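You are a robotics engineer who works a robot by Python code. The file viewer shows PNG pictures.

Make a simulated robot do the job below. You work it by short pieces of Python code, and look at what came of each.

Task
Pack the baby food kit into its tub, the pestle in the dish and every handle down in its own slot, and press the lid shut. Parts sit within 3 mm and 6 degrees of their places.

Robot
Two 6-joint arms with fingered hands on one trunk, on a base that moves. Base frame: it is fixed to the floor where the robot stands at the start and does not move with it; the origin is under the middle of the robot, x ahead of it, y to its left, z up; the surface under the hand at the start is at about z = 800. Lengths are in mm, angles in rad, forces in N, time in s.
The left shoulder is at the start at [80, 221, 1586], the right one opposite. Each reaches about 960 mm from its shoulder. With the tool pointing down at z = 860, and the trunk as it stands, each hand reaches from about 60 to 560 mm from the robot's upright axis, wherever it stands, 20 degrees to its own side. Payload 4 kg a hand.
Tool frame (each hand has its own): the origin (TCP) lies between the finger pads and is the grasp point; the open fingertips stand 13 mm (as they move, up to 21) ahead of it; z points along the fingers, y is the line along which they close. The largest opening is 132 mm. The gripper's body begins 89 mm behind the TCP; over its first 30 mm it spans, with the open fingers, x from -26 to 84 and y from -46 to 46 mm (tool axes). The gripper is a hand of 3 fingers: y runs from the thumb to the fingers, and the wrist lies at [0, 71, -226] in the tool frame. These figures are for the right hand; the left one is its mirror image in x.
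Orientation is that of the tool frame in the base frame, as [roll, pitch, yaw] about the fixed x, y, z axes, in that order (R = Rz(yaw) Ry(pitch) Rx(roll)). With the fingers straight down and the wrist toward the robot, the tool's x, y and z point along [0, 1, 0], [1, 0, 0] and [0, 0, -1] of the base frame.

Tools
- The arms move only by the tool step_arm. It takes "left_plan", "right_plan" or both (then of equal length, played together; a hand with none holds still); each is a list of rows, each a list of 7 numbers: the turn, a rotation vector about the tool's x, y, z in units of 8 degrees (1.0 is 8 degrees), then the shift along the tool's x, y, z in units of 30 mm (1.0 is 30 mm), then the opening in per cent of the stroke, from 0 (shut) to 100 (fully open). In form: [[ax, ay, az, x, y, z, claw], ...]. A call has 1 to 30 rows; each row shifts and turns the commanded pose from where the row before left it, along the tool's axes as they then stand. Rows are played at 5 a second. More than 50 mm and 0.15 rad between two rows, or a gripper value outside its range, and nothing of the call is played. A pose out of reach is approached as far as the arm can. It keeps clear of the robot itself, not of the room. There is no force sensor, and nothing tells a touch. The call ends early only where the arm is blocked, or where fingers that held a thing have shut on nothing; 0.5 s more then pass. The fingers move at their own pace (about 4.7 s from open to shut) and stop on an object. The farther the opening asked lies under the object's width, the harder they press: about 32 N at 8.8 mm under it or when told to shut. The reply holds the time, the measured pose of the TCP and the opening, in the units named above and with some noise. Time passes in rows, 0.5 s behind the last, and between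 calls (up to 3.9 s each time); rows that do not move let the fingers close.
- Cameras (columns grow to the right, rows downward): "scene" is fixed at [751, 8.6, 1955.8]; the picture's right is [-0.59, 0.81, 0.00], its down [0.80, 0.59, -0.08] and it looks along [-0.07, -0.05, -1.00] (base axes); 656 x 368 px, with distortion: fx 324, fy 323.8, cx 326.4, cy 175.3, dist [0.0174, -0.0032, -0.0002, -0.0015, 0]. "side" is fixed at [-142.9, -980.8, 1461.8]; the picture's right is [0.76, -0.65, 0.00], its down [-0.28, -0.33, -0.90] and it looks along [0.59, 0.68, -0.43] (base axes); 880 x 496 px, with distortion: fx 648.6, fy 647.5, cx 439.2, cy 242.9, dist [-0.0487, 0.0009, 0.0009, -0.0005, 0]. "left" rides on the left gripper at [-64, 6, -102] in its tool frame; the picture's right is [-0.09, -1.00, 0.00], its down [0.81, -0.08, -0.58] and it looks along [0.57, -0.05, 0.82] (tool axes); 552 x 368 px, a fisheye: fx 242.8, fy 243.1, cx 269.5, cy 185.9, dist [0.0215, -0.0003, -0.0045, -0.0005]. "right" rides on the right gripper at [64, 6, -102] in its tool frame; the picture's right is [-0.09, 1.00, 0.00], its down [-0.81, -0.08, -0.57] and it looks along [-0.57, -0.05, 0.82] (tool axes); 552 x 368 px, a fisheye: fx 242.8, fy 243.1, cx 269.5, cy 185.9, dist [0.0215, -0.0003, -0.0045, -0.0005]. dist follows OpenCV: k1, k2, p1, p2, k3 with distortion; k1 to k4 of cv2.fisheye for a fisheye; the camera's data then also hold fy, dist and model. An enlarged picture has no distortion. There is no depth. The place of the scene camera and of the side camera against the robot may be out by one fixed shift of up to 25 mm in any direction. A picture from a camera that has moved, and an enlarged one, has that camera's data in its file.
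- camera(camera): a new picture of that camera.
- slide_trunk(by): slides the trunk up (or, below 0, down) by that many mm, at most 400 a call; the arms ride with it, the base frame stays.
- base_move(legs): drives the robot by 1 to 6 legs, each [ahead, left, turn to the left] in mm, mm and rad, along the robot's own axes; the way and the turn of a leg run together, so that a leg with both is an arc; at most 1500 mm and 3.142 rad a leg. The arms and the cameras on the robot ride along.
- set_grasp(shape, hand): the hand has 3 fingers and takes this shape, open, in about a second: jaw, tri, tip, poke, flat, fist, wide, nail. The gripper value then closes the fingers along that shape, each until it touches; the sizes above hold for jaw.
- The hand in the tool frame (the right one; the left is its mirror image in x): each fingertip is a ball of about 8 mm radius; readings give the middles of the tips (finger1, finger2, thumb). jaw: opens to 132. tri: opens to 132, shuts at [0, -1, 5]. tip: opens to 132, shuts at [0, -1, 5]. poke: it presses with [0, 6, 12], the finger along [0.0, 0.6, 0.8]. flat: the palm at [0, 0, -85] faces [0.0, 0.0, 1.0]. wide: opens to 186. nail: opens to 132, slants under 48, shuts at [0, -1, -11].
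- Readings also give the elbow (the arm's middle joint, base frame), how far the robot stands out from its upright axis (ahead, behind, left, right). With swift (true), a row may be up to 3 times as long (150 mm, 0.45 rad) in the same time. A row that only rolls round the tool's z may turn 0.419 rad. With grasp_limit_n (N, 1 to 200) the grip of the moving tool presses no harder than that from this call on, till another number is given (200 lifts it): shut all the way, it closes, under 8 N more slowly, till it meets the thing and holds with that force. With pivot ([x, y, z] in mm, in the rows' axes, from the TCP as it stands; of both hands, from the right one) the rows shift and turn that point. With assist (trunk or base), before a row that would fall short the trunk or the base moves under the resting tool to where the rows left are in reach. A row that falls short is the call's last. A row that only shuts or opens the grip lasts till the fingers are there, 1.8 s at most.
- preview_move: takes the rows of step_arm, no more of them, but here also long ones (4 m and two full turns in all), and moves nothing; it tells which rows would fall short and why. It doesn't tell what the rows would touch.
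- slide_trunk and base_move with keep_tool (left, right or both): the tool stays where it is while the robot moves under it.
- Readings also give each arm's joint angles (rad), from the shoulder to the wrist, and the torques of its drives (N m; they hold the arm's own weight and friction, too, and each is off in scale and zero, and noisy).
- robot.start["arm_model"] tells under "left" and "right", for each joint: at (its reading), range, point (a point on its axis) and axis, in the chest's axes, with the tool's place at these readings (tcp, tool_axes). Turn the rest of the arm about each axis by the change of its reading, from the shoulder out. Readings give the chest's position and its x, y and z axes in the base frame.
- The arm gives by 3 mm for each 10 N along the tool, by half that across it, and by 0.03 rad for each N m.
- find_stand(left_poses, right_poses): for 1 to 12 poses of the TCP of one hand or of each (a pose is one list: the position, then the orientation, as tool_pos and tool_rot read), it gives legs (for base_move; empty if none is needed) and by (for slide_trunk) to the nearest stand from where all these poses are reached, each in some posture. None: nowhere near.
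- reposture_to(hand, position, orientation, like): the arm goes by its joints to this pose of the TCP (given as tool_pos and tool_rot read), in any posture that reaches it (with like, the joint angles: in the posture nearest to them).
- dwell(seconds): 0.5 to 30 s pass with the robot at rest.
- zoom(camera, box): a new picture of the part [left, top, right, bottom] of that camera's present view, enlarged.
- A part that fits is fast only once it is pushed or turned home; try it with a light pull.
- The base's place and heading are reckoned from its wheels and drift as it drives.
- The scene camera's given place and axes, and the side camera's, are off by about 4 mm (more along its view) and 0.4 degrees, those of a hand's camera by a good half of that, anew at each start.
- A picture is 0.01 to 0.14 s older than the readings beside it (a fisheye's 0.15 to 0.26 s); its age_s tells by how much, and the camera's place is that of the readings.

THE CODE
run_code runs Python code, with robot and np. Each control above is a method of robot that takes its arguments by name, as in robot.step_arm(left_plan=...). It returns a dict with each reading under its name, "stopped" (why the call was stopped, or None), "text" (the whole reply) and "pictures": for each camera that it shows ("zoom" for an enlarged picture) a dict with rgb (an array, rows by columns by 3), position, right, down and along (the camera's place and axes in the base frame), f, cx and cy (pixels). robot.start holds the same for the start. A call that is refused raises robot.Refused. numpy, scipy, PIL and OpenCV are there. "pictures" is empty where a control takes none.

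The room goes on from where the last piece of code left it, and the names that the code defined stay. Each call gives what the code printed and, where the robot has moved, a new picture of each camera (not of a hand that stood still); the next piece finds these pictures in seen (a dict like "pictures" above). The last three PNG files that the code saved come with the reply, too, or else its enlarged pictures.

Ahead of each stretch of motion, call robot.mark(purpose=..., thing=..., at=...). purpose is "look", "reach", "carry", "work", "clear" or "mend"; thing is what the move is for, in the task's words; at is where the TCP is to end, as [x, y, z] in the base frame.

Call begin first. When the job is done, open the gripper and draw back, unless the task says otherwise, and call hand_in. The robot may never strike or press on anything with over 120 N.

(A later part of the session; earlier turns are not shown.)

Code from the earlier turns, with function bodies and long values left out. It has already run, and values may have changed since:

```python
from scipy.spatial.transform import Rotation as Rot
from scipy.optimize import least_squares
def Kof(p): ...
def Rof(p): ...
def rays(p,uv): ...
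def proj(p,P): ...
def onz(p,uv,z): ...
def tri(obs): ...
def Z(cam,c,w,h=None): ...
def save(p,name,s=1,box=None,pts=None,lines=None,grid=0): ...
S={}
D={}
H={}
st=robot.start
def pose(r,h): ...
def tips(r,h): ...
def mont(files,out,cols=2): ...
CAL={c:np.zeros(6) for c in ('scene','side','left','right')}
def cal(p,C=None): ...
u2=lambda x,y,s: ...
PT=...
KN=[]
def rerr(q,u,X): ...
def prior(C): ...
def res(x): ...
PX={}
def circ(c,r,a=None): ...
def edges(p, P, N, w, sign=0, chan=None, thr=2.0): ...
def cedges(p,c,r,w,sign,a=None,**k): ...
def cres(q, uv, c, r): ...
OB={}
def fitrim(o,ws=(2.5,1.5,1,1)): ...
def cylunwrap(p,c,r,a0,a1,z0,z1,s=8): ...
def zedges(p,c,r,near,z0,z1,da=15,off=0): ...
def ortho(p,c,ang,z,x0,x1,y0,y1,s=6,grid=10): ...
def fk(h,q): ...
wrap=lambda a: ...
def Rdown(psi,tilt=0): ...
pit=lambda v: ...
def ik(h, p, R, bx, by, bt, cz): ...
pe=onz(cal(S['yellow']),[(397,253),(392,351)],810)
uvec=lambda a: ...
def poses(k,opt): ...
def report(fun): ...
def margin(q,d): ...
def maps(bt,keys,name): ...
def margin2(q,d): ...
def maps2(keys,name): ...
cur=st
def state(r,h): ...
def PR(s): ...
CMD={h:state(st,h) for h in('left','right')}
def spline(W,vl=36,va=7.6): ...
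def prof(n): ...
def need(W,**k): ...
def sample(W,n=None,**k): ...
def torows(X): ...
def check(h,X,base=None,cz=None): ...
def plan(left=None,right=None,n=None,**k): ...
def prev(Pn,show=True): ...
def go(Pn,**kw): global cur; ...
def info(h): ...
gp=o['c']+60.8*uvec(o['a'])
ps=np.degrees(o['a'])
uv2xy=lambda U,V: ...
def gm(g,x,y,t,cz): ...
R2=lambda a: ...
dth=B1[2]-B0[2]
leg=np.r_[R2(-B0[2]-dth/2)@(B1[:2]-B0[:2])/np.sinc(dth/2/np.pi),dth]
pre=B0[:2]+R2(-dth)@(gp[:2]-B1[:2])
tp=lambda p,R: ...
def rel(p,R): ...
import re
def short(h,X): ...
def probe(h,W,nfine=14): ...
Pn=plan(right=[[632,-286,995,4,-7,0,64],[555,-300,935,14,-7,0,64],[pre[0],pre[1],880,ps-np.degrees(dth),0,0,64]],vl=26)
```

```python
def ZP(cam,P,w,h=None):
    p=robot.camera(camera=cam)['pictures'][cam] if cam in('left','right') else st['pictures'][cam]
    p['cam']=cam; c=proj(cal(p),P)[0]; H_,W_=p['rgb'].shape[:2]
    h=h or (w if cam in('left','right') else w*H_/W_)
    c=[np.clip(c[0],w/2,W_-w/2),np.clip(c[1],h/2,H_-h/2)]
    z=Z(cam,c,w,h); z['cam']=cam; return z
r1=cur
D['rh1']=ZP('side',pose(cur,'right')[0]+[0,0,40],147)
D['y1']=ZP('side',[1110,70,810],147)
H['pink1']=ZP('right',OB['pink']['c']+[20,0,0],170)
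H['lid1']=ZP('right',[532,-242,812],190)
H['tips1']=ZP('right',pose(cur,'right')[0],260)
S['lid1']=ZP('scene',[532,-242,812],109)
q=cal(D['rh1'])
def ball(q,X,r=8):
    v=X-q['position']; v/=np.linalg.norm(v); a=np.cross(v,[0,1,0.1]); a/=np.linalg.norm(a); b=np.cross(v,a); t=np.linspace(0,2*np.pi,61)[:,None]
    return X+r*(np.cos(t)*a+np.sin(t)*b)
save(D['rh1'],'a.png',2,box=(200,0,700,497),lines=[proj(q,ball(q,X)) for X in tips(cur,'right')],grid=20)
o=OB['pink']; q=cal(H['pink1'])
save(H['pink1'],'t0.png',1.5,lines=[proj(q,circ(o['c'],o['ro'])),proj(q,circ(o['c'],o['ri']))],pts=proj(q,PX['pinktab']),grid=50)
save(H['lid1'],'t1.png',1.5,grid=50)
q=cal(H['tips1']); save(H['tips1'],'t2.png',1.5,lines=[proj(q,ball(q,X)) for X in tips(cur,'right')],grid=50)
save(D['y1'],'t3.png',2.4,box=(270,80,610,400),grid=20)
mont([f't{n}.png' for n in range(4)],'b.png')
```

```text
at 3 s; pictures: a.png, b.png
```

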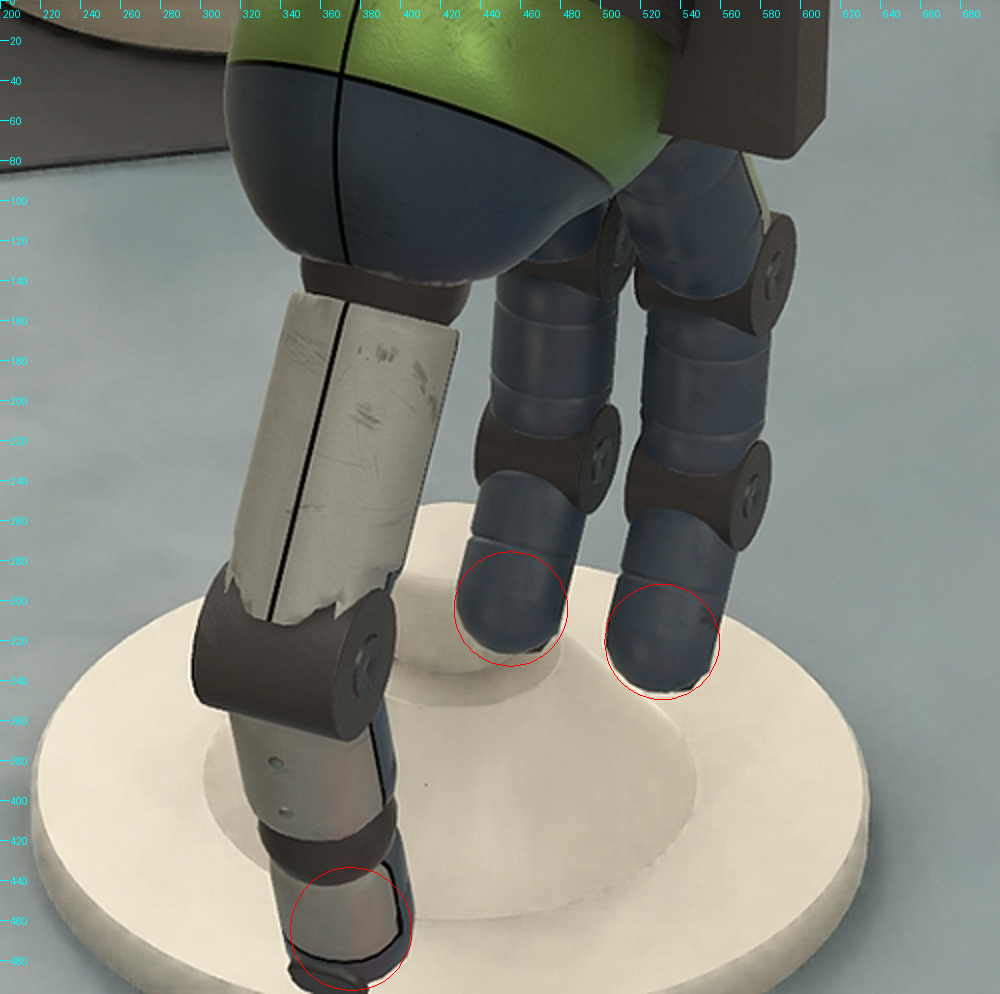

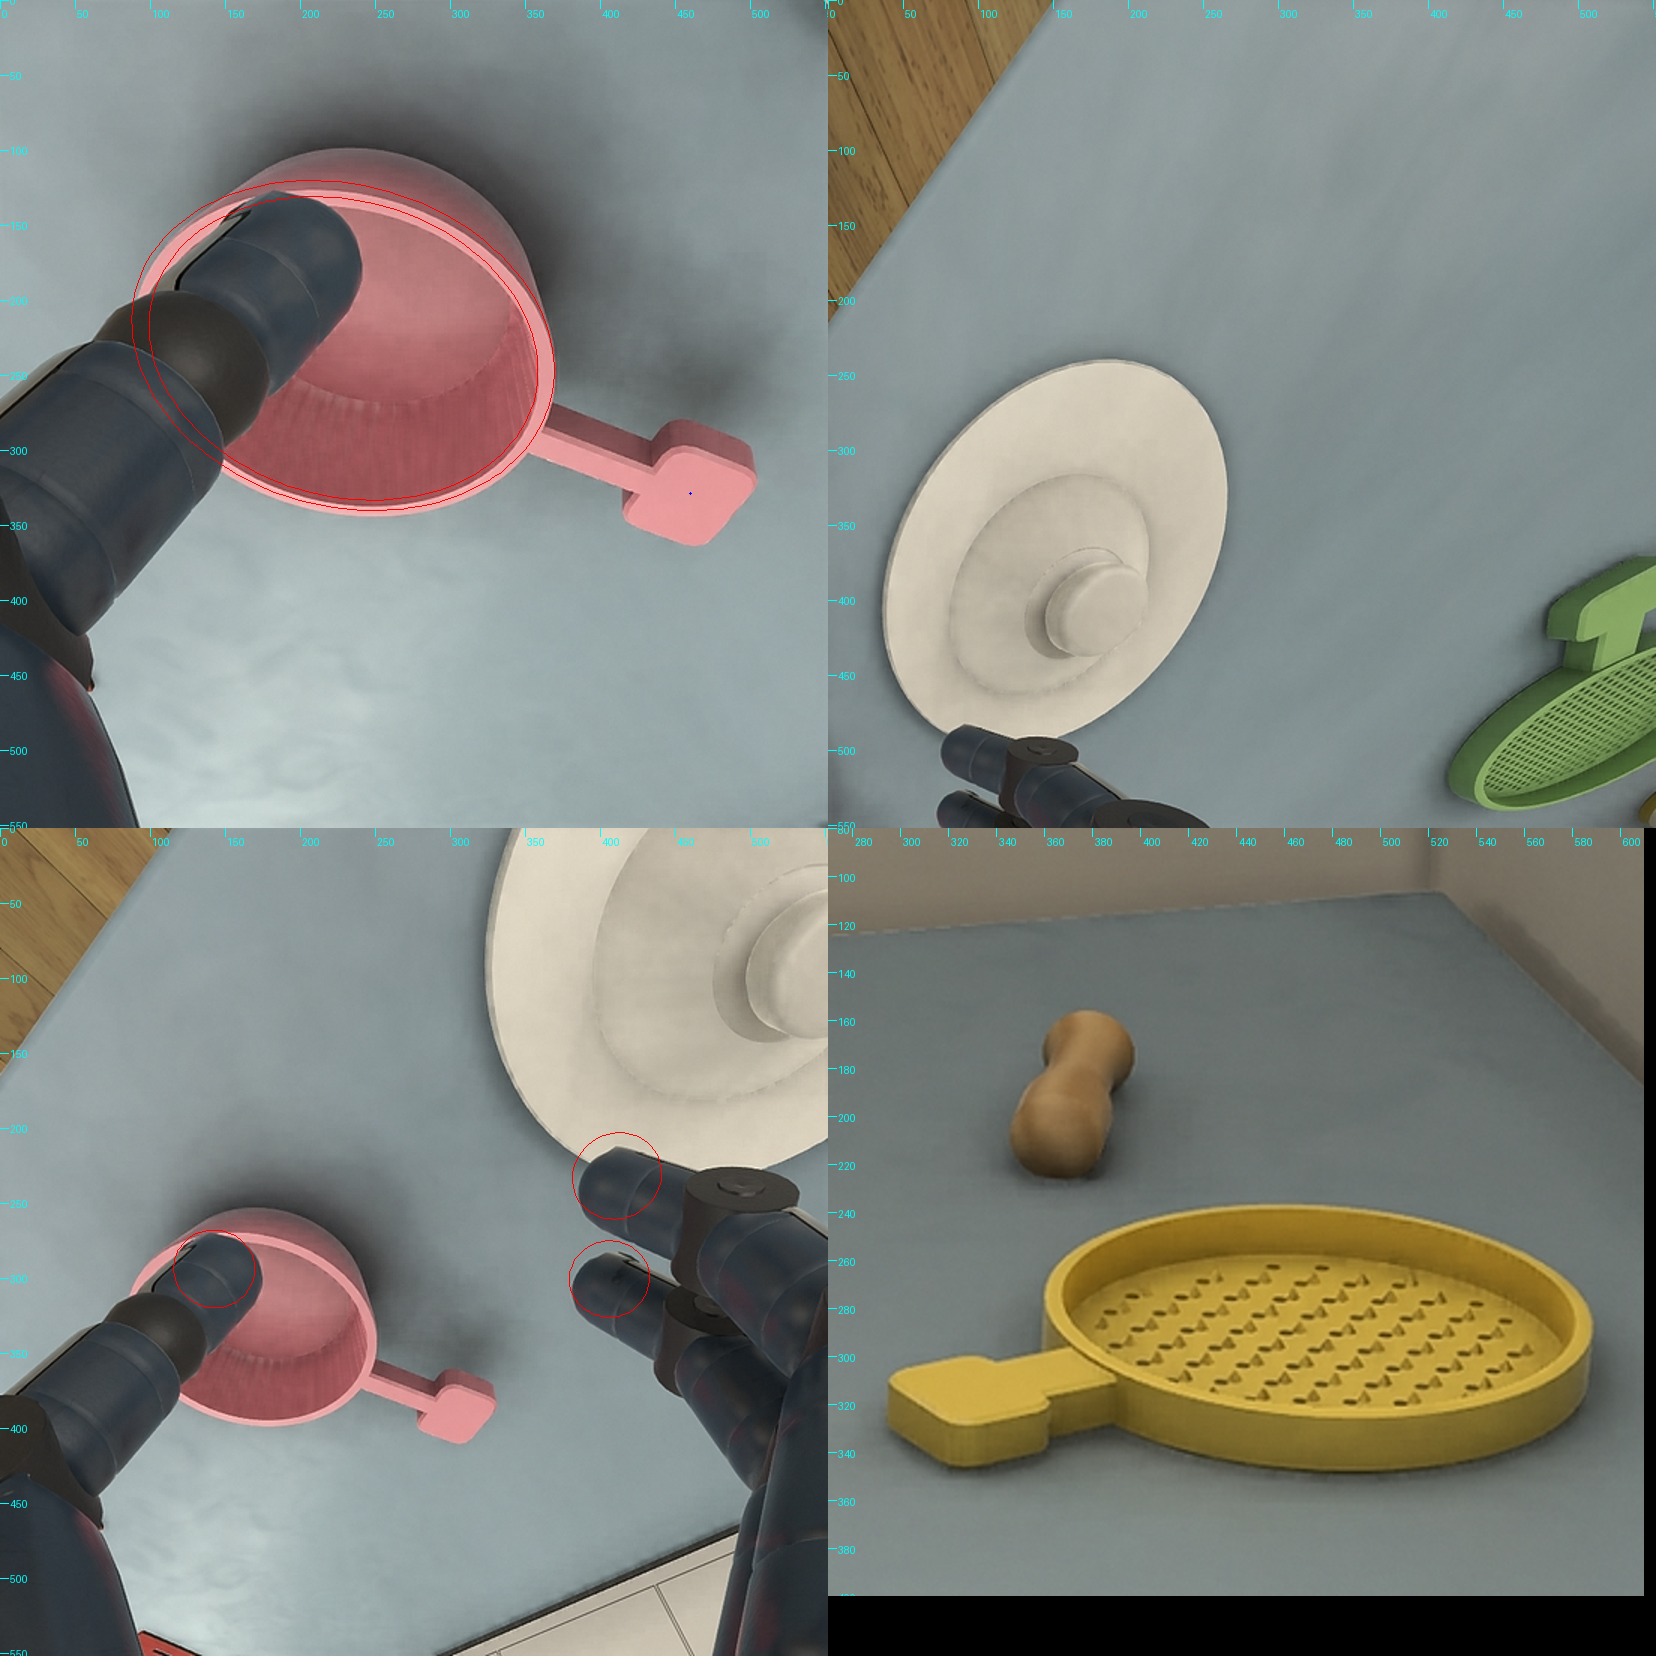

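```python
H['tipsL0']=ZP('left',pose(cur,'left')[0],360)
CAL['base']=np.zeros(3)
def r2w(p,R=None,C=None):
    b=(C or CAL)['base']; Rz=Rot.from_euler('z',b[2]/1000).as_matrix(); o=np.array([699.,0,0])
    q=(np.array(p)-o)@Rz.T+o+[b[0],b[1],0]
    return q if R is None else (q,Rz@R)
def w2r(p):
    b=CAL['base']; Rz=Rot.from_euler('z',b[2]/1000).as_matrix(); o=np.array([699.,0,0])
    return (np.array(p)-o-[b[0],b[1],0])@Rz+o
def cal(p,C=None):
    C=C or CAL; c=C[p['cam']]; q=dict(p); R=p.setdefault('R0',Rof(p)) if 'R0' not in p else p['R0']
    if p.get('shot') in C: c=c+C[p['shot']]
    pos=p['position']+(c[:3] if p['cam'] in('scene','side') else R@c[:3])
    R=R@Rot.from_rotvec(c[3:]/1000).as_matrix()
    if p.get('ep',0) and p['cam'] in('left','right'): pos,R=r2w(pos,R,C)
    q['position']=pos; q['right'],q['down'],q['along']=R.T
    return q
def nomtips(w): return np.array([[12,w/2+8,4.6],[-12,w/2+8,4.6],[0,-w/2-8.8,4.1]])
def wtips(r,h):
    p,R=pose(r,h); return p+nomtips(r[h+'_gripper_width'])@R.T
def tipedges(p,r,h,which=(0,1,2),w=2.5,span=95,ep=0):
    q=cal(p); out=[]; R=pose(r,h)[1]; wd=r[h+'_gripper_width']; lean=np.radians(np.interp(wd,[0,64,132],[40,25,0]))
    for i in which:
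        X0=wtips(r,h)[i]; X=r2w(X0) if ep else X0
        v=X-q['position']; v/=np.linalg.norm(v); a=R@[0,np.sin(lean)*(1 if i==2 else -1),np.cos(lean)]; a-=v*(a@v); a/=np.linalg.norm(a); b=np.cross(v,a)
        t=np.radians(np.linspace(-span,span,31))[:,None]; N=np.cos(t)*a+np.sin(t)*b
        uv,_=edges(p,X+(8.4 if i==2 else 7.8)*N,N,w,1,thr=4); out.append((p,uv,X0,i==2,ep))
    return out
OB['pink']['v'].append(H['pink1']); OB['yellow']['v']=[S['yellow'],D['y1']]
for k in('lid','pink','green','jar2'): H[k]['shot']='s0'
for k in('pink1','lid1'): H[k]['shot']='s1'
H['orange']['shot']='s2'
for k in('s0','s1','s2'): CAL[k]=np.zeros(6)
PT['pinktab'].append((H['pink1'],u2(689,495,1.5)))
OB['lid']=dict(c=np.array([532.1,-242.4,811]),ro=61.5,ri=36,v=[S['lid1'],D['lid'],H['lid'],H['lid1']])
HT={'pink':30,'green':12,'yellow':12,'orange':12}
TE=[(H['tips1'],r1,'right',(0,1,2),0),(D['rh1'],r1,'right',(0,1),0),(H['tipsL0'],r1,'left',(0,1,2),0),(D['rh'],st,'right',(0,1),0),(D['lh'],st,'left',(0,1),0)]
def ba(ws=(2.5,1.5,1)):
  for w in ws:
    T_=sum([tipedges(p,r,h,wh,w+.5,ep=ep) for p,r,h,wh,ep in TE],[])
    for k,o in OB.items():
        if not o.get('frozen'): o['E']=[(p,cedges(p,o['c'],o['ro'],w,-1),cedges(p,o['c'],o['ri'],w,1) if k!='lid' else np.zeros((0,2))) for p in o['v']]
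    ck=list(CAL); x0=np.concatenate([CAL[c] for c in ck]+[np.r_[o['c'],o['ro'],o['ri']] for o in OB.values()]+[[7.8,8.4,801]])
    def unp(x):
        C={};i=0
        for c in ck: n=len(CAL[c]); C[c]=x[i:i+n]; i+=n
        return C,{k:x[i+5*j:i+5*j+5] for j,k in enumerate(OB)}
    rob=lambda e,s:np.sign(e)*np.sqrt(np.log1p((e/s)**2))
    def f(x,det=False):
        C,O=unp(x); r=[prior(C),C['base']/30,[(x[-3]-7.8)/.3,(x[-2]-8.4)/.3]]
        for c in ck:
            if c[0]=='s' and c[1].isdigit(): r.append(C[c]/[.3,.3,.3,1,1,1])
        for P,u,X,sg in KN: r.append(rerr(cal(P,C),u,X)/sg/1.5)
        for k,o in PT.items():
            oo=[(cal(p,C),u) for p,u in o]; X,_=tri(oo)
            for q,u in oo: r.append(rerr(q,u,X)/0.8)
        for p,uv,X,th,ep in T_:
            if len(uv)==0: continue
            q=cal(p,C); e=np.linalg.norm(np.cross(rays(q,uv),(r2w(X,C=C) if ep else X)-q['position']),axis=1)-x[-2 if th else -3]
            r.append(rob(e,.6)*(.6 if p['cam'] in('left','right') else .35))
            if det: print('tip',p['cam'],len(e),round(np.median(np.abs(e)),2),end='; ')
        for k,o in OB.items():
            y=O[k]; r.append([(y[4]-o['ri'])/10])
            if k in HT: r.append([(y[2]-HT[k]-x[-1])/0.25])
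            for p,a,b in o['E']:
                q=cal(p,C); e=np.r_[cres(q,a,y[:3],y[3]),cres(q,b,y[:3],y[4])]; r.append(rob(e,.3)*(.25 if k!='lid' else .08))
                if det: print(k,p['cam'],len(e),round(np.median(np.abs(e)),2),end='; ')
        return np.concatenate(r)
    s=least_squares(f,x0,max_nfev=12,diff_step=None,x_scale=1.0); C,O=unp(s.x); CAL.update(C)
    for k,y in O.items(): OB[k].update(c=y[:3].copy(),ro=y[3],ri=y[4])
  f(s.x,True); print('\n',s.x[-3:],CAL)
  for k,o in OB.items(): print(k,o['c'],round(o['ro'],2),round(o['ri'],2))
import time; t0=time.time(); ba(); print(time.time()-t0)
q=cal(H['tips1']); save(H['tips1'],'t0.png',1.5,lines=[proj(q,ball(q,X)) for X in wtips(r1,'right')])
q=cal(H['tipsL0']); save(H['tipsL0'],'t1.png',1.5,lines=[proj(q,ball(q,X)) for X in wtips(r1,'left')])
mont(['t0.png','t1.png'],'a.png')
```

```text
tip right 31 0.31; tip right 31 0.16; tip right 31 0.11; tip side 31 0.22; tip side 31 0.86; tip left 24 0.56; tip left 31 0.11; tip left 25 0.2; tip side 30 0.64; tip side 31 0.17; tip side 22 0.27; tip side 31 0.53; tub scene 211 0.13; tub side 205 0.09; pink scene 186 0.01; pink side 239 0.04; pink right 185 0.04; pink right 190 0.05; green scene 242 0.0; green side 237 0.17; green right 242 0.09; yellow scene 242 0.01; yellow side 238 0.14; orange scene 236 0.01; orange side 241 0.2; orange left 235 0.13; lid scene 121 0.19; lid side 112 0.18; lid right 119 0.14; lid right 106 0.53; 
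 [  7.78   8.63 800.11] {'scene': array([ 9.79,  8.1 , 16.62,  3.78,  1.66, -7.64]), 'side': array([15.68, 11.78, 11.98, -2.34,  2.33, -1.23]), 'left': array([ 0.54, -0.96, -0.72,  1.27, -0.91,  3.94]), 'right': array([-1.15, -2.23,  0.35, -2.62, -0.59,  2.82]), 'base': array([-0., -0., -0.]), 's0': array([ 0.1 ,  0.12,  0.02, -0.54, -0.05,  0.2 ]), 's1': array([ 0.1 , -0.09,  0.02,  0.25,  0.3 ,  0.14]), 's2': array([ 0.04, -0.14, -0.03,  0.28, -0.01,  0.5 ])}
tub [698.64   0.68 885.07] 59.99 55.31
pink [ 440.12 -386.85  829.97] 39.13 36.05
green [ 816.7  -203.74  812.34] 44.35 41.33
yellow [1088.3    31.05  812.13] 49.34 46.25
orange [919.67 166.13 811.99] 54.33 51.25
lid [ 531.33 -242.74  809.03] 62.65 36.0
20.979239463806152
at 3 s; pictures: a.png
```

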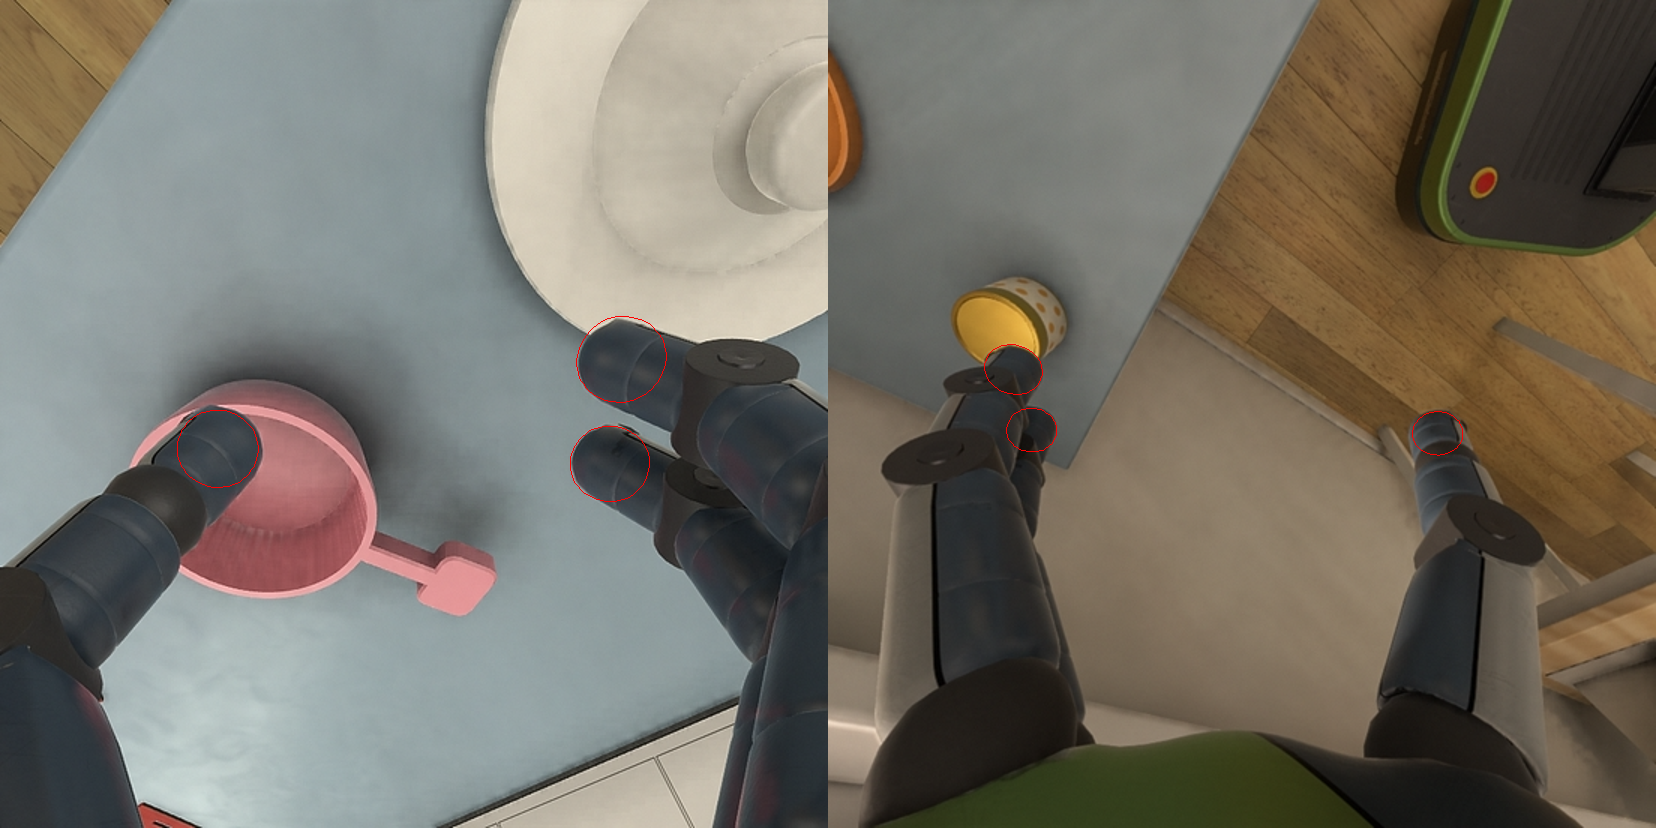

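```python
robot.mark(purpose='reach',thing='dish',at=[float(gp[0]),float(gp[1]),880])
cur=robot.base_move(legs=[[float(v) for v in leg]]); print(cur['text'])
```

```text
time_s: 6.0
left_tool_pos: [950.4, -7.6, 986.6]
left_tool_rot: [3.141, -0.001, 0.98]
left_gripper_width: 131.8
left_shape: jaw
left_fingertips: [[-12.2, 74.2, 4.8], [13.0, 74.6, 4.0], [-0.8, -74.8, 4.2]]
left_joint angles: [0.065, 0.923, 0.0, 0.22, -0.044, -1.838, -0.061]
left_joint torques: [1.49, 19.92, 0.85, 4.91, 0.07, -0.45, -0.01]
left_elbow: [751.2, 102.4, 1393.2]
right_tool_pos: [497.1, -394.6, 880.9]
right_tool_rot: [3.141, -0.001, 1.4]
right_gripper_width: 64.3
right_shape: jaw
right_fingertips: [[12.1, 39.8, 4.9], [-10.8, 40.2, 4.3], [-0.1, -41.1, 4.1]]
right_joint angles: [0.145, 0.264, 0.0, 1.044, -0.372, -1.899, -0.579]
right_joint torques: [-1.43, 12.52, 0.33, 6.06, -0.25, -0.47, 0.1]
right_elbow: [326.0, -191.6, 1235.2]
trunk travel left (down, up): [-838.0, 2.0]
robot x, y, heading: [281.5, 126.0, -0.591]
stands out: [756.0, 290.0, 302.0, 356.0]
chest position: [287.6, 125.2, 1585.0]
chest axes: [[0.8302, -0.5574, -0.0026], [0.5574, 0.8302, 0.0003], [0.002, -0.0017, 1.0]]
at 6 s; pictures: scene, right, left, side
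```

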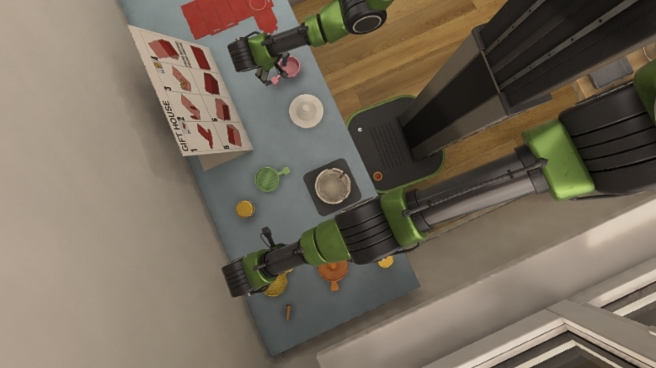

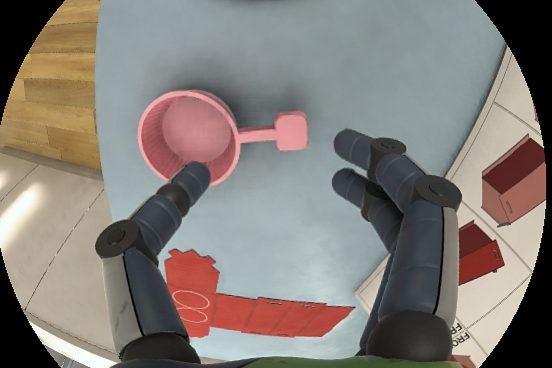

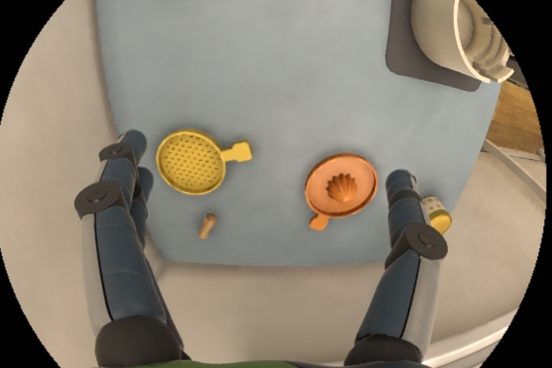

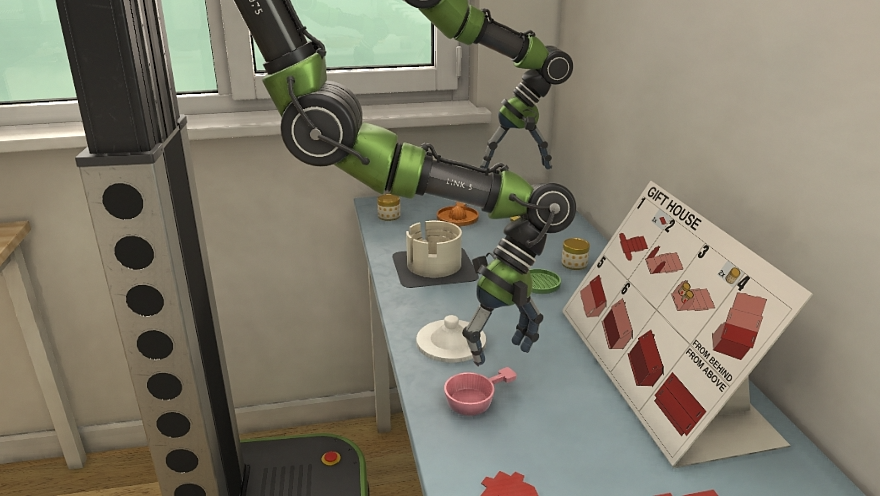

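```python
r2=cur; NS=[3]
def ZH(cam,P,w,shot=None):
    p=robot.camera(camera=cam)['pictures'][cam]; p['cam']=cam; p['ep']=1; c=proj(cal(p),P)[0]
    c=[np.clip(c[0],w/2,552-w/2),np.clip(c[1],w/2,368-w/2)]
    z=Z(cam,c,w,w); z['cam']=cam; z['ep']=1
    if shot: z['shot']=shot; CAL.setdefault(shot,np.zeros(6))
    return z
H['pink2']=ZH('right',OB['pink']['c']+[24,-4,0],190,'s3')
H['y2']=ZH('left',OB['yellow']['c']+[-15,4,0],110,'s4')
H['o2']=ZH('left',OB['orange']['c']+[10,10,0],100,'s4')
H['p2']=ZH('left',pe.mean(0),92,'s4')
D['rh2']=ZP('side',pose(cur,'right')[0]+[0,0,-10],147)
D['lh2']=ZP('side',pose(cur,'left')[0]+[0,0,10],147)
def over(p,name,ks,s=1.25,extra=[]):
    q=cal(p); save(p,name,s,lines=[proj(q,circ(OB[k]['c'],r)) for k in ks for r in(OB[k]['ro'],OB[k]['ri'])]+[proj(q,L) for L in extra],grid=50)
over(H['pink2'],'t0.png',['pink']);over(H['y2'],'t1.png',['yellow']);over(H['o2'],'t2.png',['orange']);over(H['p2'],'t3.png',['yellow'],extra=[pe])
mont([f't{n}.png' for n in range(4)],'a.png')
```

```text
at 6 s; pictures: a.png
```

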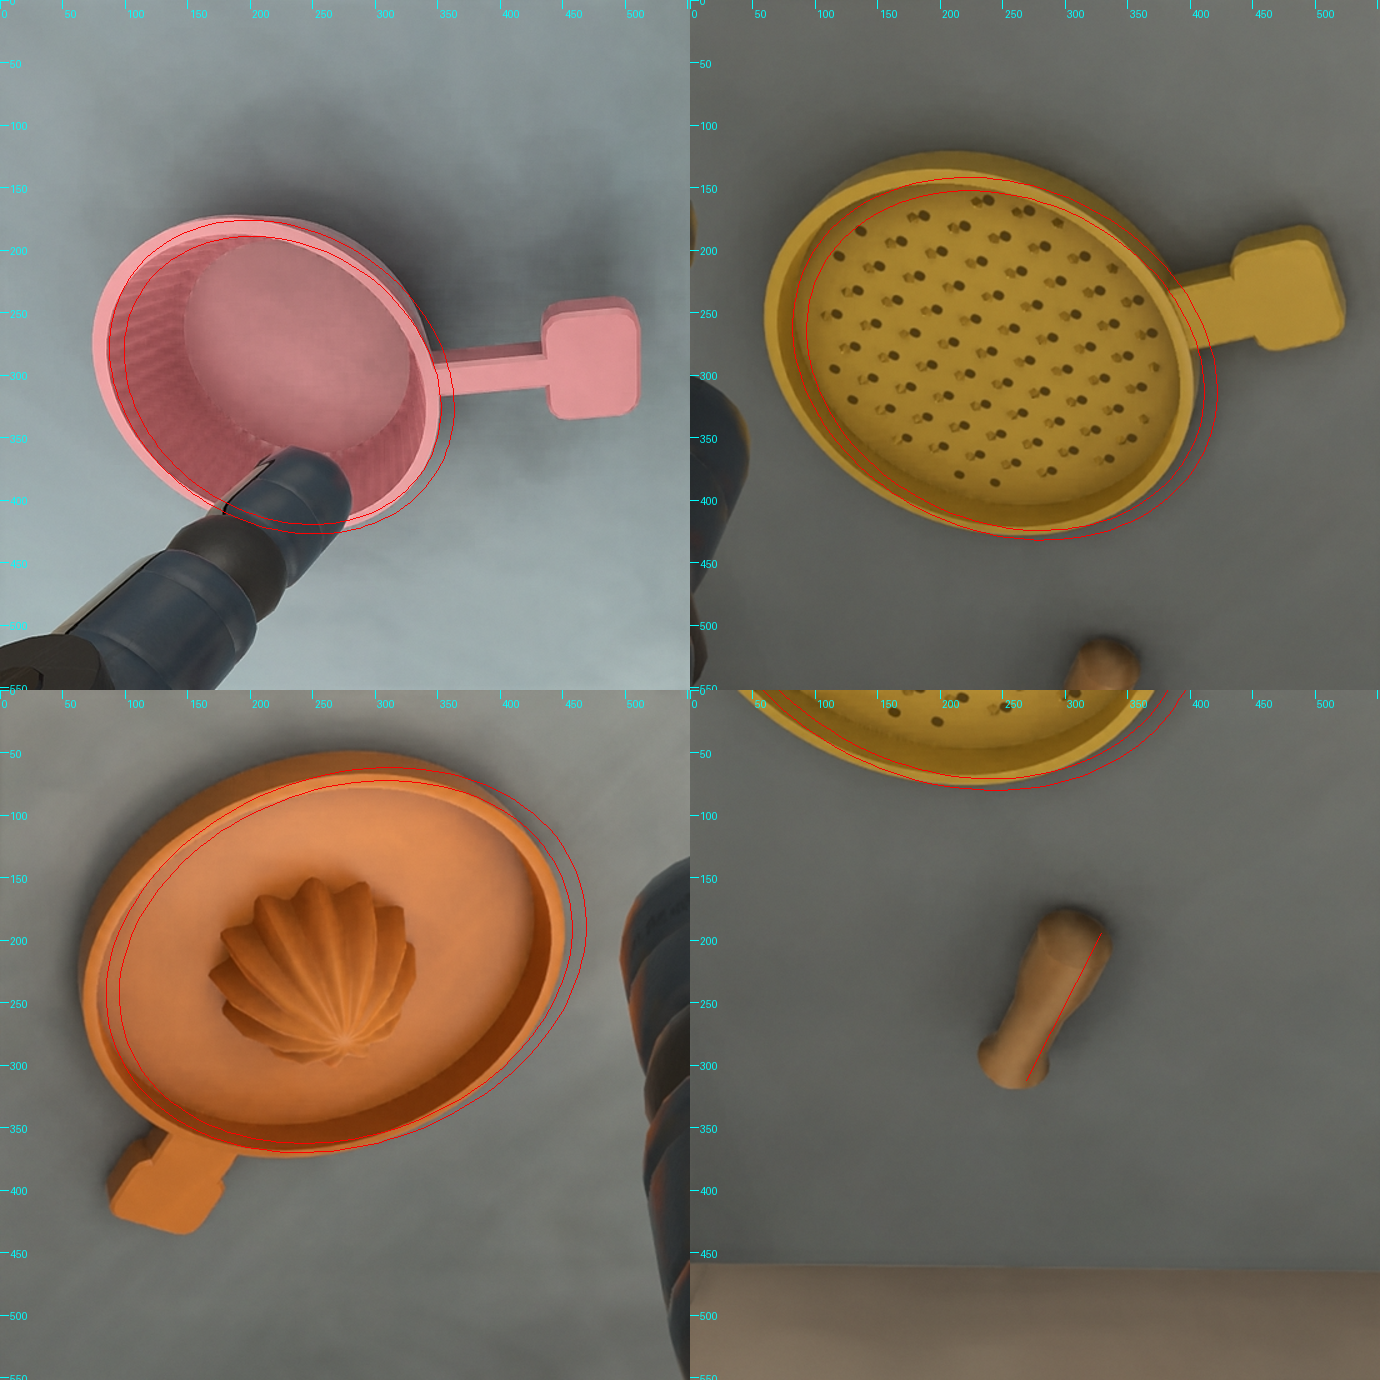

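```python
ini=[(H['pink2'],'pink',(-12,-3)),(H['y2'],'yellow',(-20,-5)),(H['o2'],'orange',(-17,4))]
tg=[proj(cal(p),OB[k]['c'])[0]+d for p,k,d in ini]
def f(x):
    C=dict(CAL); C['base']=x
    return np.concatenate([proj(cal(p,C),OB[k]['c'])[0]-t for (p,k,d),t in zip(ini,tg)])
CAL['base']=least_squares(f,np.zeros(3)).x; print(CAL['base'])
for p,k,d in ini: OB[k]['v'].append(p)
TE+=[(D['rh2'],r2,'right',(0,1,2),1),(D['lh2'],r2,'left',(0,2),1)]
ba()
# handle outline model
NW={'pink':8,'green':12,'yellow':16,'orange':20}; TT={'pink':0,'green':-2,'yellow':-2,'orange':-2}
def outline(k):
    w=NW[k]/2; r=OB[k]['ro']; L=[[np.sqrt(r*r-w*w),w],[64,w]]
    for c,a0,a1 in(((69,8),180,90),((81,8),90,0)):
        for a in np.radians(np.linspace(a0,a1,6)):
            if c[1]+5*np.sin(a)>=w or c[0]>70: L.append([c[0]+5*np.cos(a),c[1]+5*np.sin(a)])
    L=np.array(L); L=np.r_[L,L[::-1]*[1,-1]]; return np.c_[L,np.full(len(L),TT[k]-.5)]
Rz=lambda a:Rot.from_euler('z',a).as_matrix()
for n,(k,p) in enumerate([('pink',H['pink2']),('green',H['green']),('yellow',H['y2']),('orange',S['orange']),('pink',S['pink']),('green',S['green'])]):
    ortho(p,OB[k]['c'],OB[k]['a'],OB[k]['c'][2]+TT[k]-.5,25,95,-20,20,12).save(f't{n}.png')
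mont([f't{n}.png' for n in range(6)],'a.png')
q=cal(D['rh2']); save(D['rh2'],'b.png',1.5,lines=[proj(q,ball(q,r2w(X))) for X in wtips(r2,'right')]+[proj(q,OB['pink']['c']+(outline('pink')+[0,0,dz])@Rz(OB['pink']['a']).T) for dz in(0,-7.5)])
```

```text
[-2.7  -0.03 11.19]
tip right 31 0.29; tip right 31 0.24; tip right 31 0.11; tip side 31 0.24; tip side 31 0.8; tip left 24 0.53; tip left 31 0.1; tip left 27 0.39; tip side 30 0.58; tip side 31 0.17; tip side 22 0.51; tip side 31 0.58; tip side 30 0.67; tip side 31 0.81; tip side 29 0.3; tip side 9 0.79; tip side 9 0.85; tub scene 211 0.14; tub side 205 0.08; pink scene 186 0.0; pink side 239 0.04; pink right 185 0.05; pink right 189 0.06; pink right 211 0.06; green scene 242 0.01; green side 237 0.15; green right 242 0.1; yellow scene 242 0.01; yellow side 239 0.21; yellow left 242 0.1; orange scene 236 0.01; orange side 241 0.19; orange left 236 0.13; orange left 236 0.11; lid scene 121 0.2; lid side 112 0.19; lid right 119 0.14; lid right 108 0.53; 
 [  7.72   8.72 800.22] {'scene': array([ 9.68,  8.67, 18.41,  3.52,  1.25, -7.33]), 'side': array([14.55, 11.29, 12.58, -2.19,  2.76, -1.56]), 'left': array([ 0.17, -0.9 , -0.13,  4.21, -0.07,  1.62]), 'right': array([-1.05, -2.27,  0.05, -2.97, -0.27,  3.52]), 'base': array([-2.  ,  1.23, 11.19]), 's0': array([ 0.07,  0.23, -0.15, -0.72, -0.19,  0.01]), 's1': array([-0.06, -0.02,  0.01,  0.13, -0.04,  0.13]), 's2': array([ 0.01, -0.05, -0.02,  0.02, -0.08,  0.14]), 's3': array([ 0.47, -0.18,  0.09,  0.28,  0.92,  0.28]), 's4': array([ 0.07, -0.31,  0.06,  0.79,  0.2 ,  0.05])}
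tub [698.94   1.01 885.18] 60.08 55.38
pink [ 439.97 -386.99  830.07] 39.18 36.1
green [ 817.13 -203.75  812.46] 44.41 41.38
yellow [1089.29   31.33  812.27] 49.37 46.31
orange [920.35 166.67 812.09] 54.35 51.3
lid [ 531.39 -242.73  809.06] 62.73 36.0
at 6 s; pictures: a.png, b.png
```

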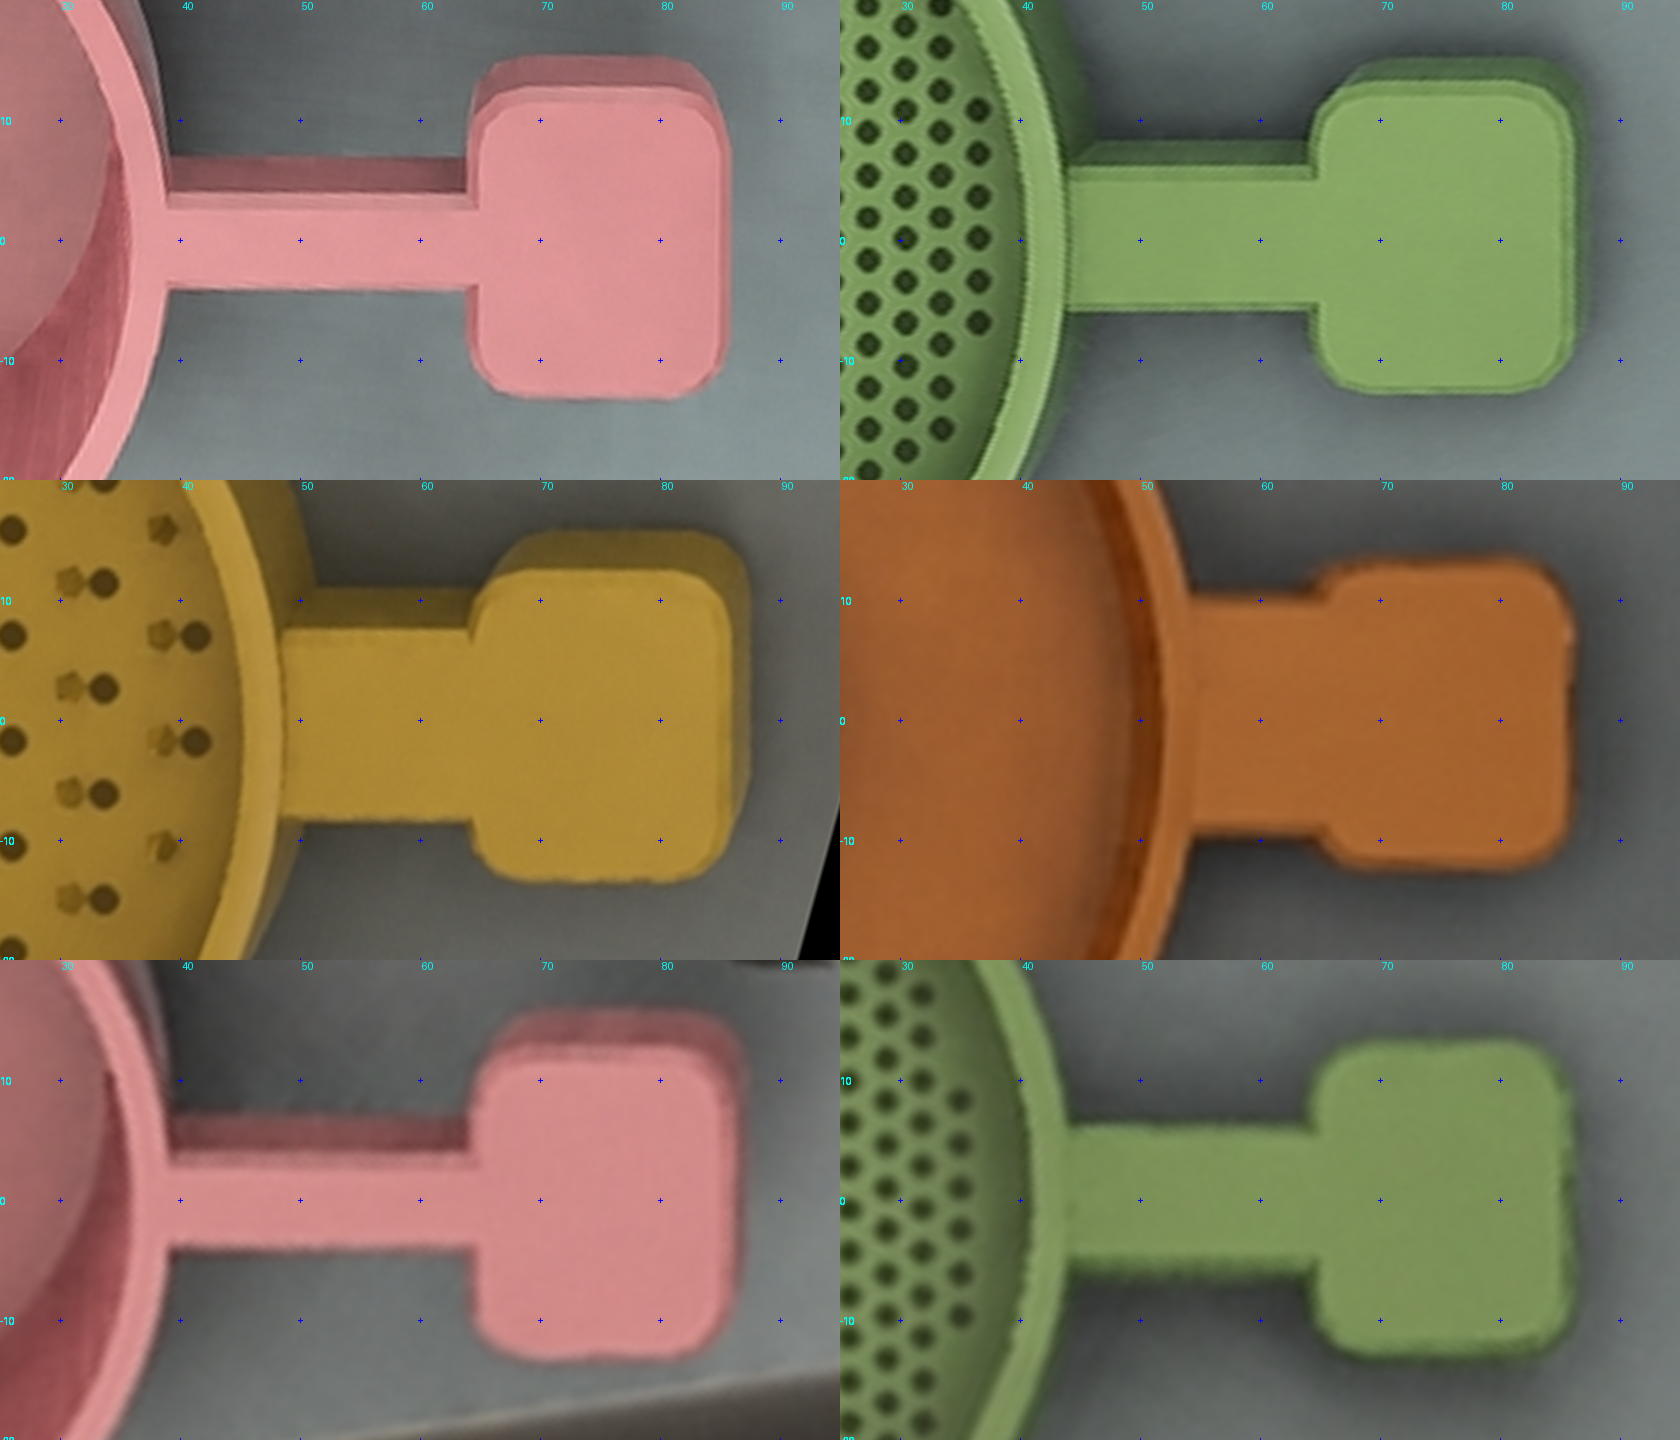

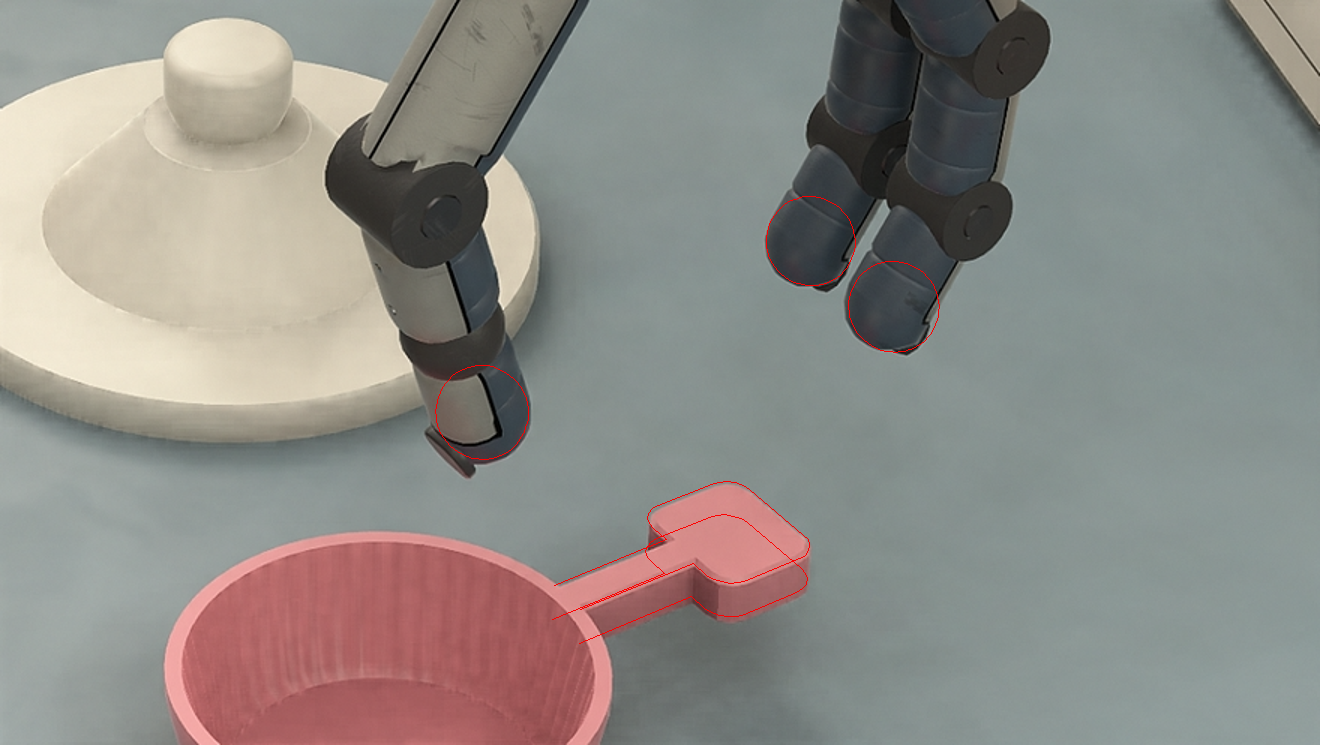

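```python
OB['yellow']['a']+=np.radians(-0.2); OB['orange']['a']+=np.radians(0.35); OB['green']['a']+=np.radians(0.15)
def Wp(p,psi,op,tx=0,ty=0): return np.r_[w2r(p),psi-np.degrees(CAL['base'][2]/1000),tx,ty,op]
def at(k,r,z,c=None,a=None):
    c=OB[k]['c'] if c is None else c; a=OB[k]['a'] if a is None else a
    return np.array([c[0],c[1],z])+r*uvec(a)
def mark(pu,th,s): robot.mark(purpose=pu,thing=th,at=[float(round(v,1)) for v in s[:3]])
def addgrip(Pn,h,op,n=3):
    for hh in Pn:
        e=np.repeat(Pn[hh][-1:],n,0)
        if hh==h: e[:,6]=op
        Pn[hh]=np.r_[Pn[hh],e]
    return Pn
ps=np.degrees(OB['pink']['a'])
g=Wp(at('pink',60.2,829.5),ps,64)
Pn=addgrip(plan(right=[Wp(at('pink',60.2,852),ps,64),g],vl=15),'right',38,3)
print(short('right',Pn['right']))
mark('reach','dish',g); go(Pn,grasp_limit_n=15)
```

```text
right hand would fall short: row 8, 9, 10 (row 8: the arm is stretched; short by 12.0 mm and 0.017 rad; the last pose is in reach with the trunk moved by -50.0 mm; with assist the robot looks for a place from which the rows are in reach)
right at [ 476.   -476.5   854.8   -42.85    0.03    0.06   64.3 ] err [-21.02 -81.31  25.3  -33.4    0.03   0.06] 
 tips [[12.1, 39.8, 4.9], [-10.8, 40.2, 4.3], [-0.1, -41.1, 4.1]] q [0.365, 0.709, 0.0, 0.187, -0.131, -1.581, -0.162] tq [-1.6, 16.37, 0.93, 4.72, -0.1, -0.73, 0.11] chest [288.1, 124.4, 1584.8]
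at 8 s; pictures: scene, right, side
```

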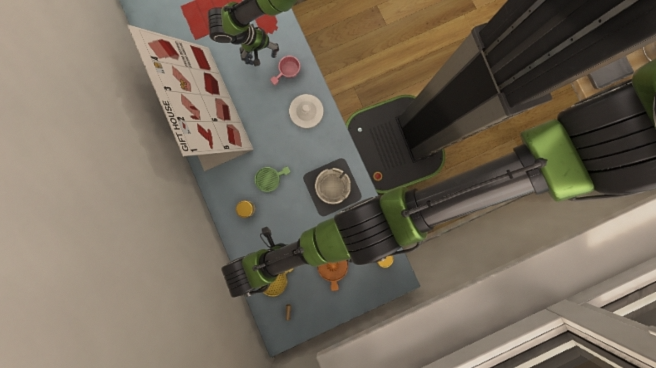

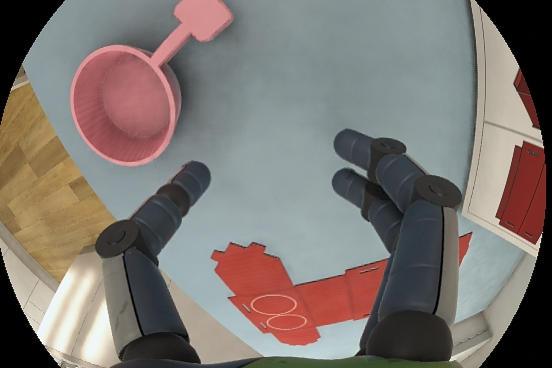

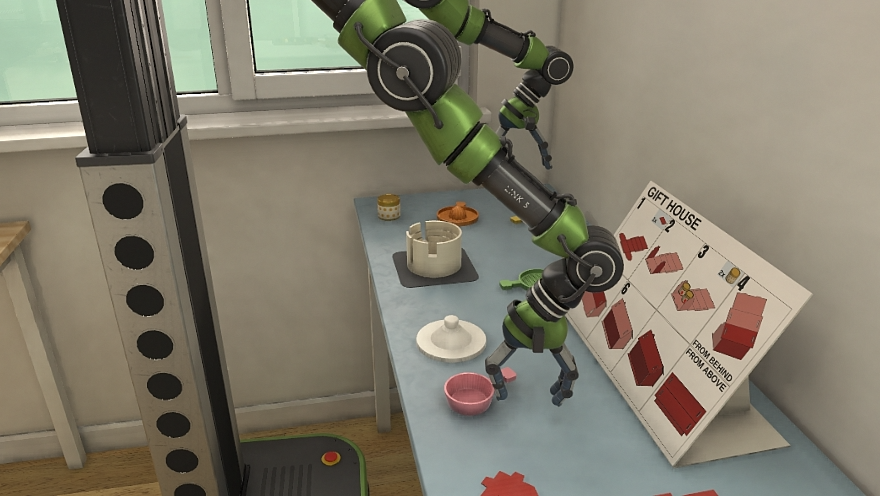

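```python
print(cur['text'])
def sync(h,keep=True):
    s=state(cur,h); s[3]=CMD[h][3]+(s[3]-CMD[h][3]+180)%360-180
    if keep: s[6]=CMD[h][6]
    CMD[h]=s
sync('left'); sync('right'); CMD['right'][6]=64; print(CMD)
def go(Pn,tol=5,force=False,**kw):
    global cur
    n=len(next(iter(Pn.values())))-1
    for h,X in Pn.items():
        e=state(cur,h)-X[0]; e[3]=(e[3]+180)%360-180
        assert np.linalg.norm(e[:3])<tol and np.abs(e[3:6]).max()<max(2,tol/3),('stale start',h,e)
    ii=np.unique(np.round(np.linspace(0,n,min(n,30)+1)).astype(int))
    t=robot.preview_move(**{h+'_plan':torows(X[ii]) for h,X in Pn.items()})['text']
    assert force or 'fall short' not in t,t
    for i in range(0,n,30):
        cur=robot.step_arm(**{h+'_plan':torows(X[i:i+31]) for h,X in Pn.items()},**kw)
        for h,X in Pn.items(): CMD[h]=X[min(i+30,n)].copy()
        ex=[l for l in cur['text'].split('\n') if not re.match(r'(time_s|left_|right_|trunk|robot x|stands|chest|left joints|right joints)',l)]
        if ex: print('NOTE',ex)
        if cur['stopped'] or any(np.linalg.norm(state(cur,h)[:3]-CMD[h][:3])>8 for h in Pn): print('STOPPED/OFF',cur['stopped']); break
    for h in Pn: info(h)
    return cur
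r3=cur
H['pink3']=ZH('right',OB['pink']['c']+[10,-4,0],190,'s5'); over(H['pink3'],'t0.png',['pink'])
p=ZP('scene',OB['pink']['c'],109); over(p,'t1.png',['pink'],extra=[OB['pink']['c']+outline('pink')@Rz(OB['pink']['a']).T]); mont(['t0.png','t1.png'],'a.png')
```

```text
time_s: 8.4
left_tool_pos: [950.8, -7.9, 986.1]
left_tool_rot: [-3.14, -0.001, 0.98]
left_gripper_width: 131.8
left_shape: jaw
left_fingertips: [[-12.2, 74.2, 4.8], [13.0, 74.6, 4.0], [-0.8, -74.8, 4.2]]
left_joint angles: [0.065, 0.925, 0.0, 0.218, -0.044, -1.838, -0.061]
left_joint torques: [1.1, 20.99, 0.94, 4.21, 0.05, -0.49, 0.01]
left_elbow: [751.2, 102.4, 1393.2]
right_tool_pos: [476.0, -476.5, 854.8]
right_tool_rot: [-3.141, -0.001, 0.823]
right_gripper_width: 64.3
right_shape: jaw
right_fingertips: [[12.1, 39.8, 4.9], [-10.8, 40.2, 4.3], [-0.1, -41.1, 4.1]]
right_joint angles: [0.365, 0.709, 0.0, 0.187, -0.131, -1.581, -0.162]
right_joint torques: [-1.6, 16.37, 0.93, 4.72, -0.1, -0.73, 0.11]
right_elbow: [384.4, -321.0, 1326.3]
right hand out of reach, approached as far as the arm can: row 8 (row 8: the arm is stretched; short by 11.0 mm and 0.017 rad)
right joints allow a turn about the tool's z of: [0.698, -0.175]
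trunk travel left (down, up): [-838.0, 2.0]
robot x, y, heading: [281.5, 126.0, -0.591]
stands out: [757.0, 290.0, 302.0, 457.0]
chest position: [288.1, 124.4, 1584.8]
chest axes: [[0.8302, -0.5575, -0.0032], [0.5575, 0.8302, 0.0003], [0.0025, -0.0021, 1.0]]
{'left': array([950.8 ,  -7.9 , 986.1 , -33.85,   0.09,   0.06, 132.  ]), 'right': array([ 476.  , -476.5 ,  854.8 ,  -42.85,    0.03,    0.06,   64.  ])}
at 8 s; pictures: a.png
```

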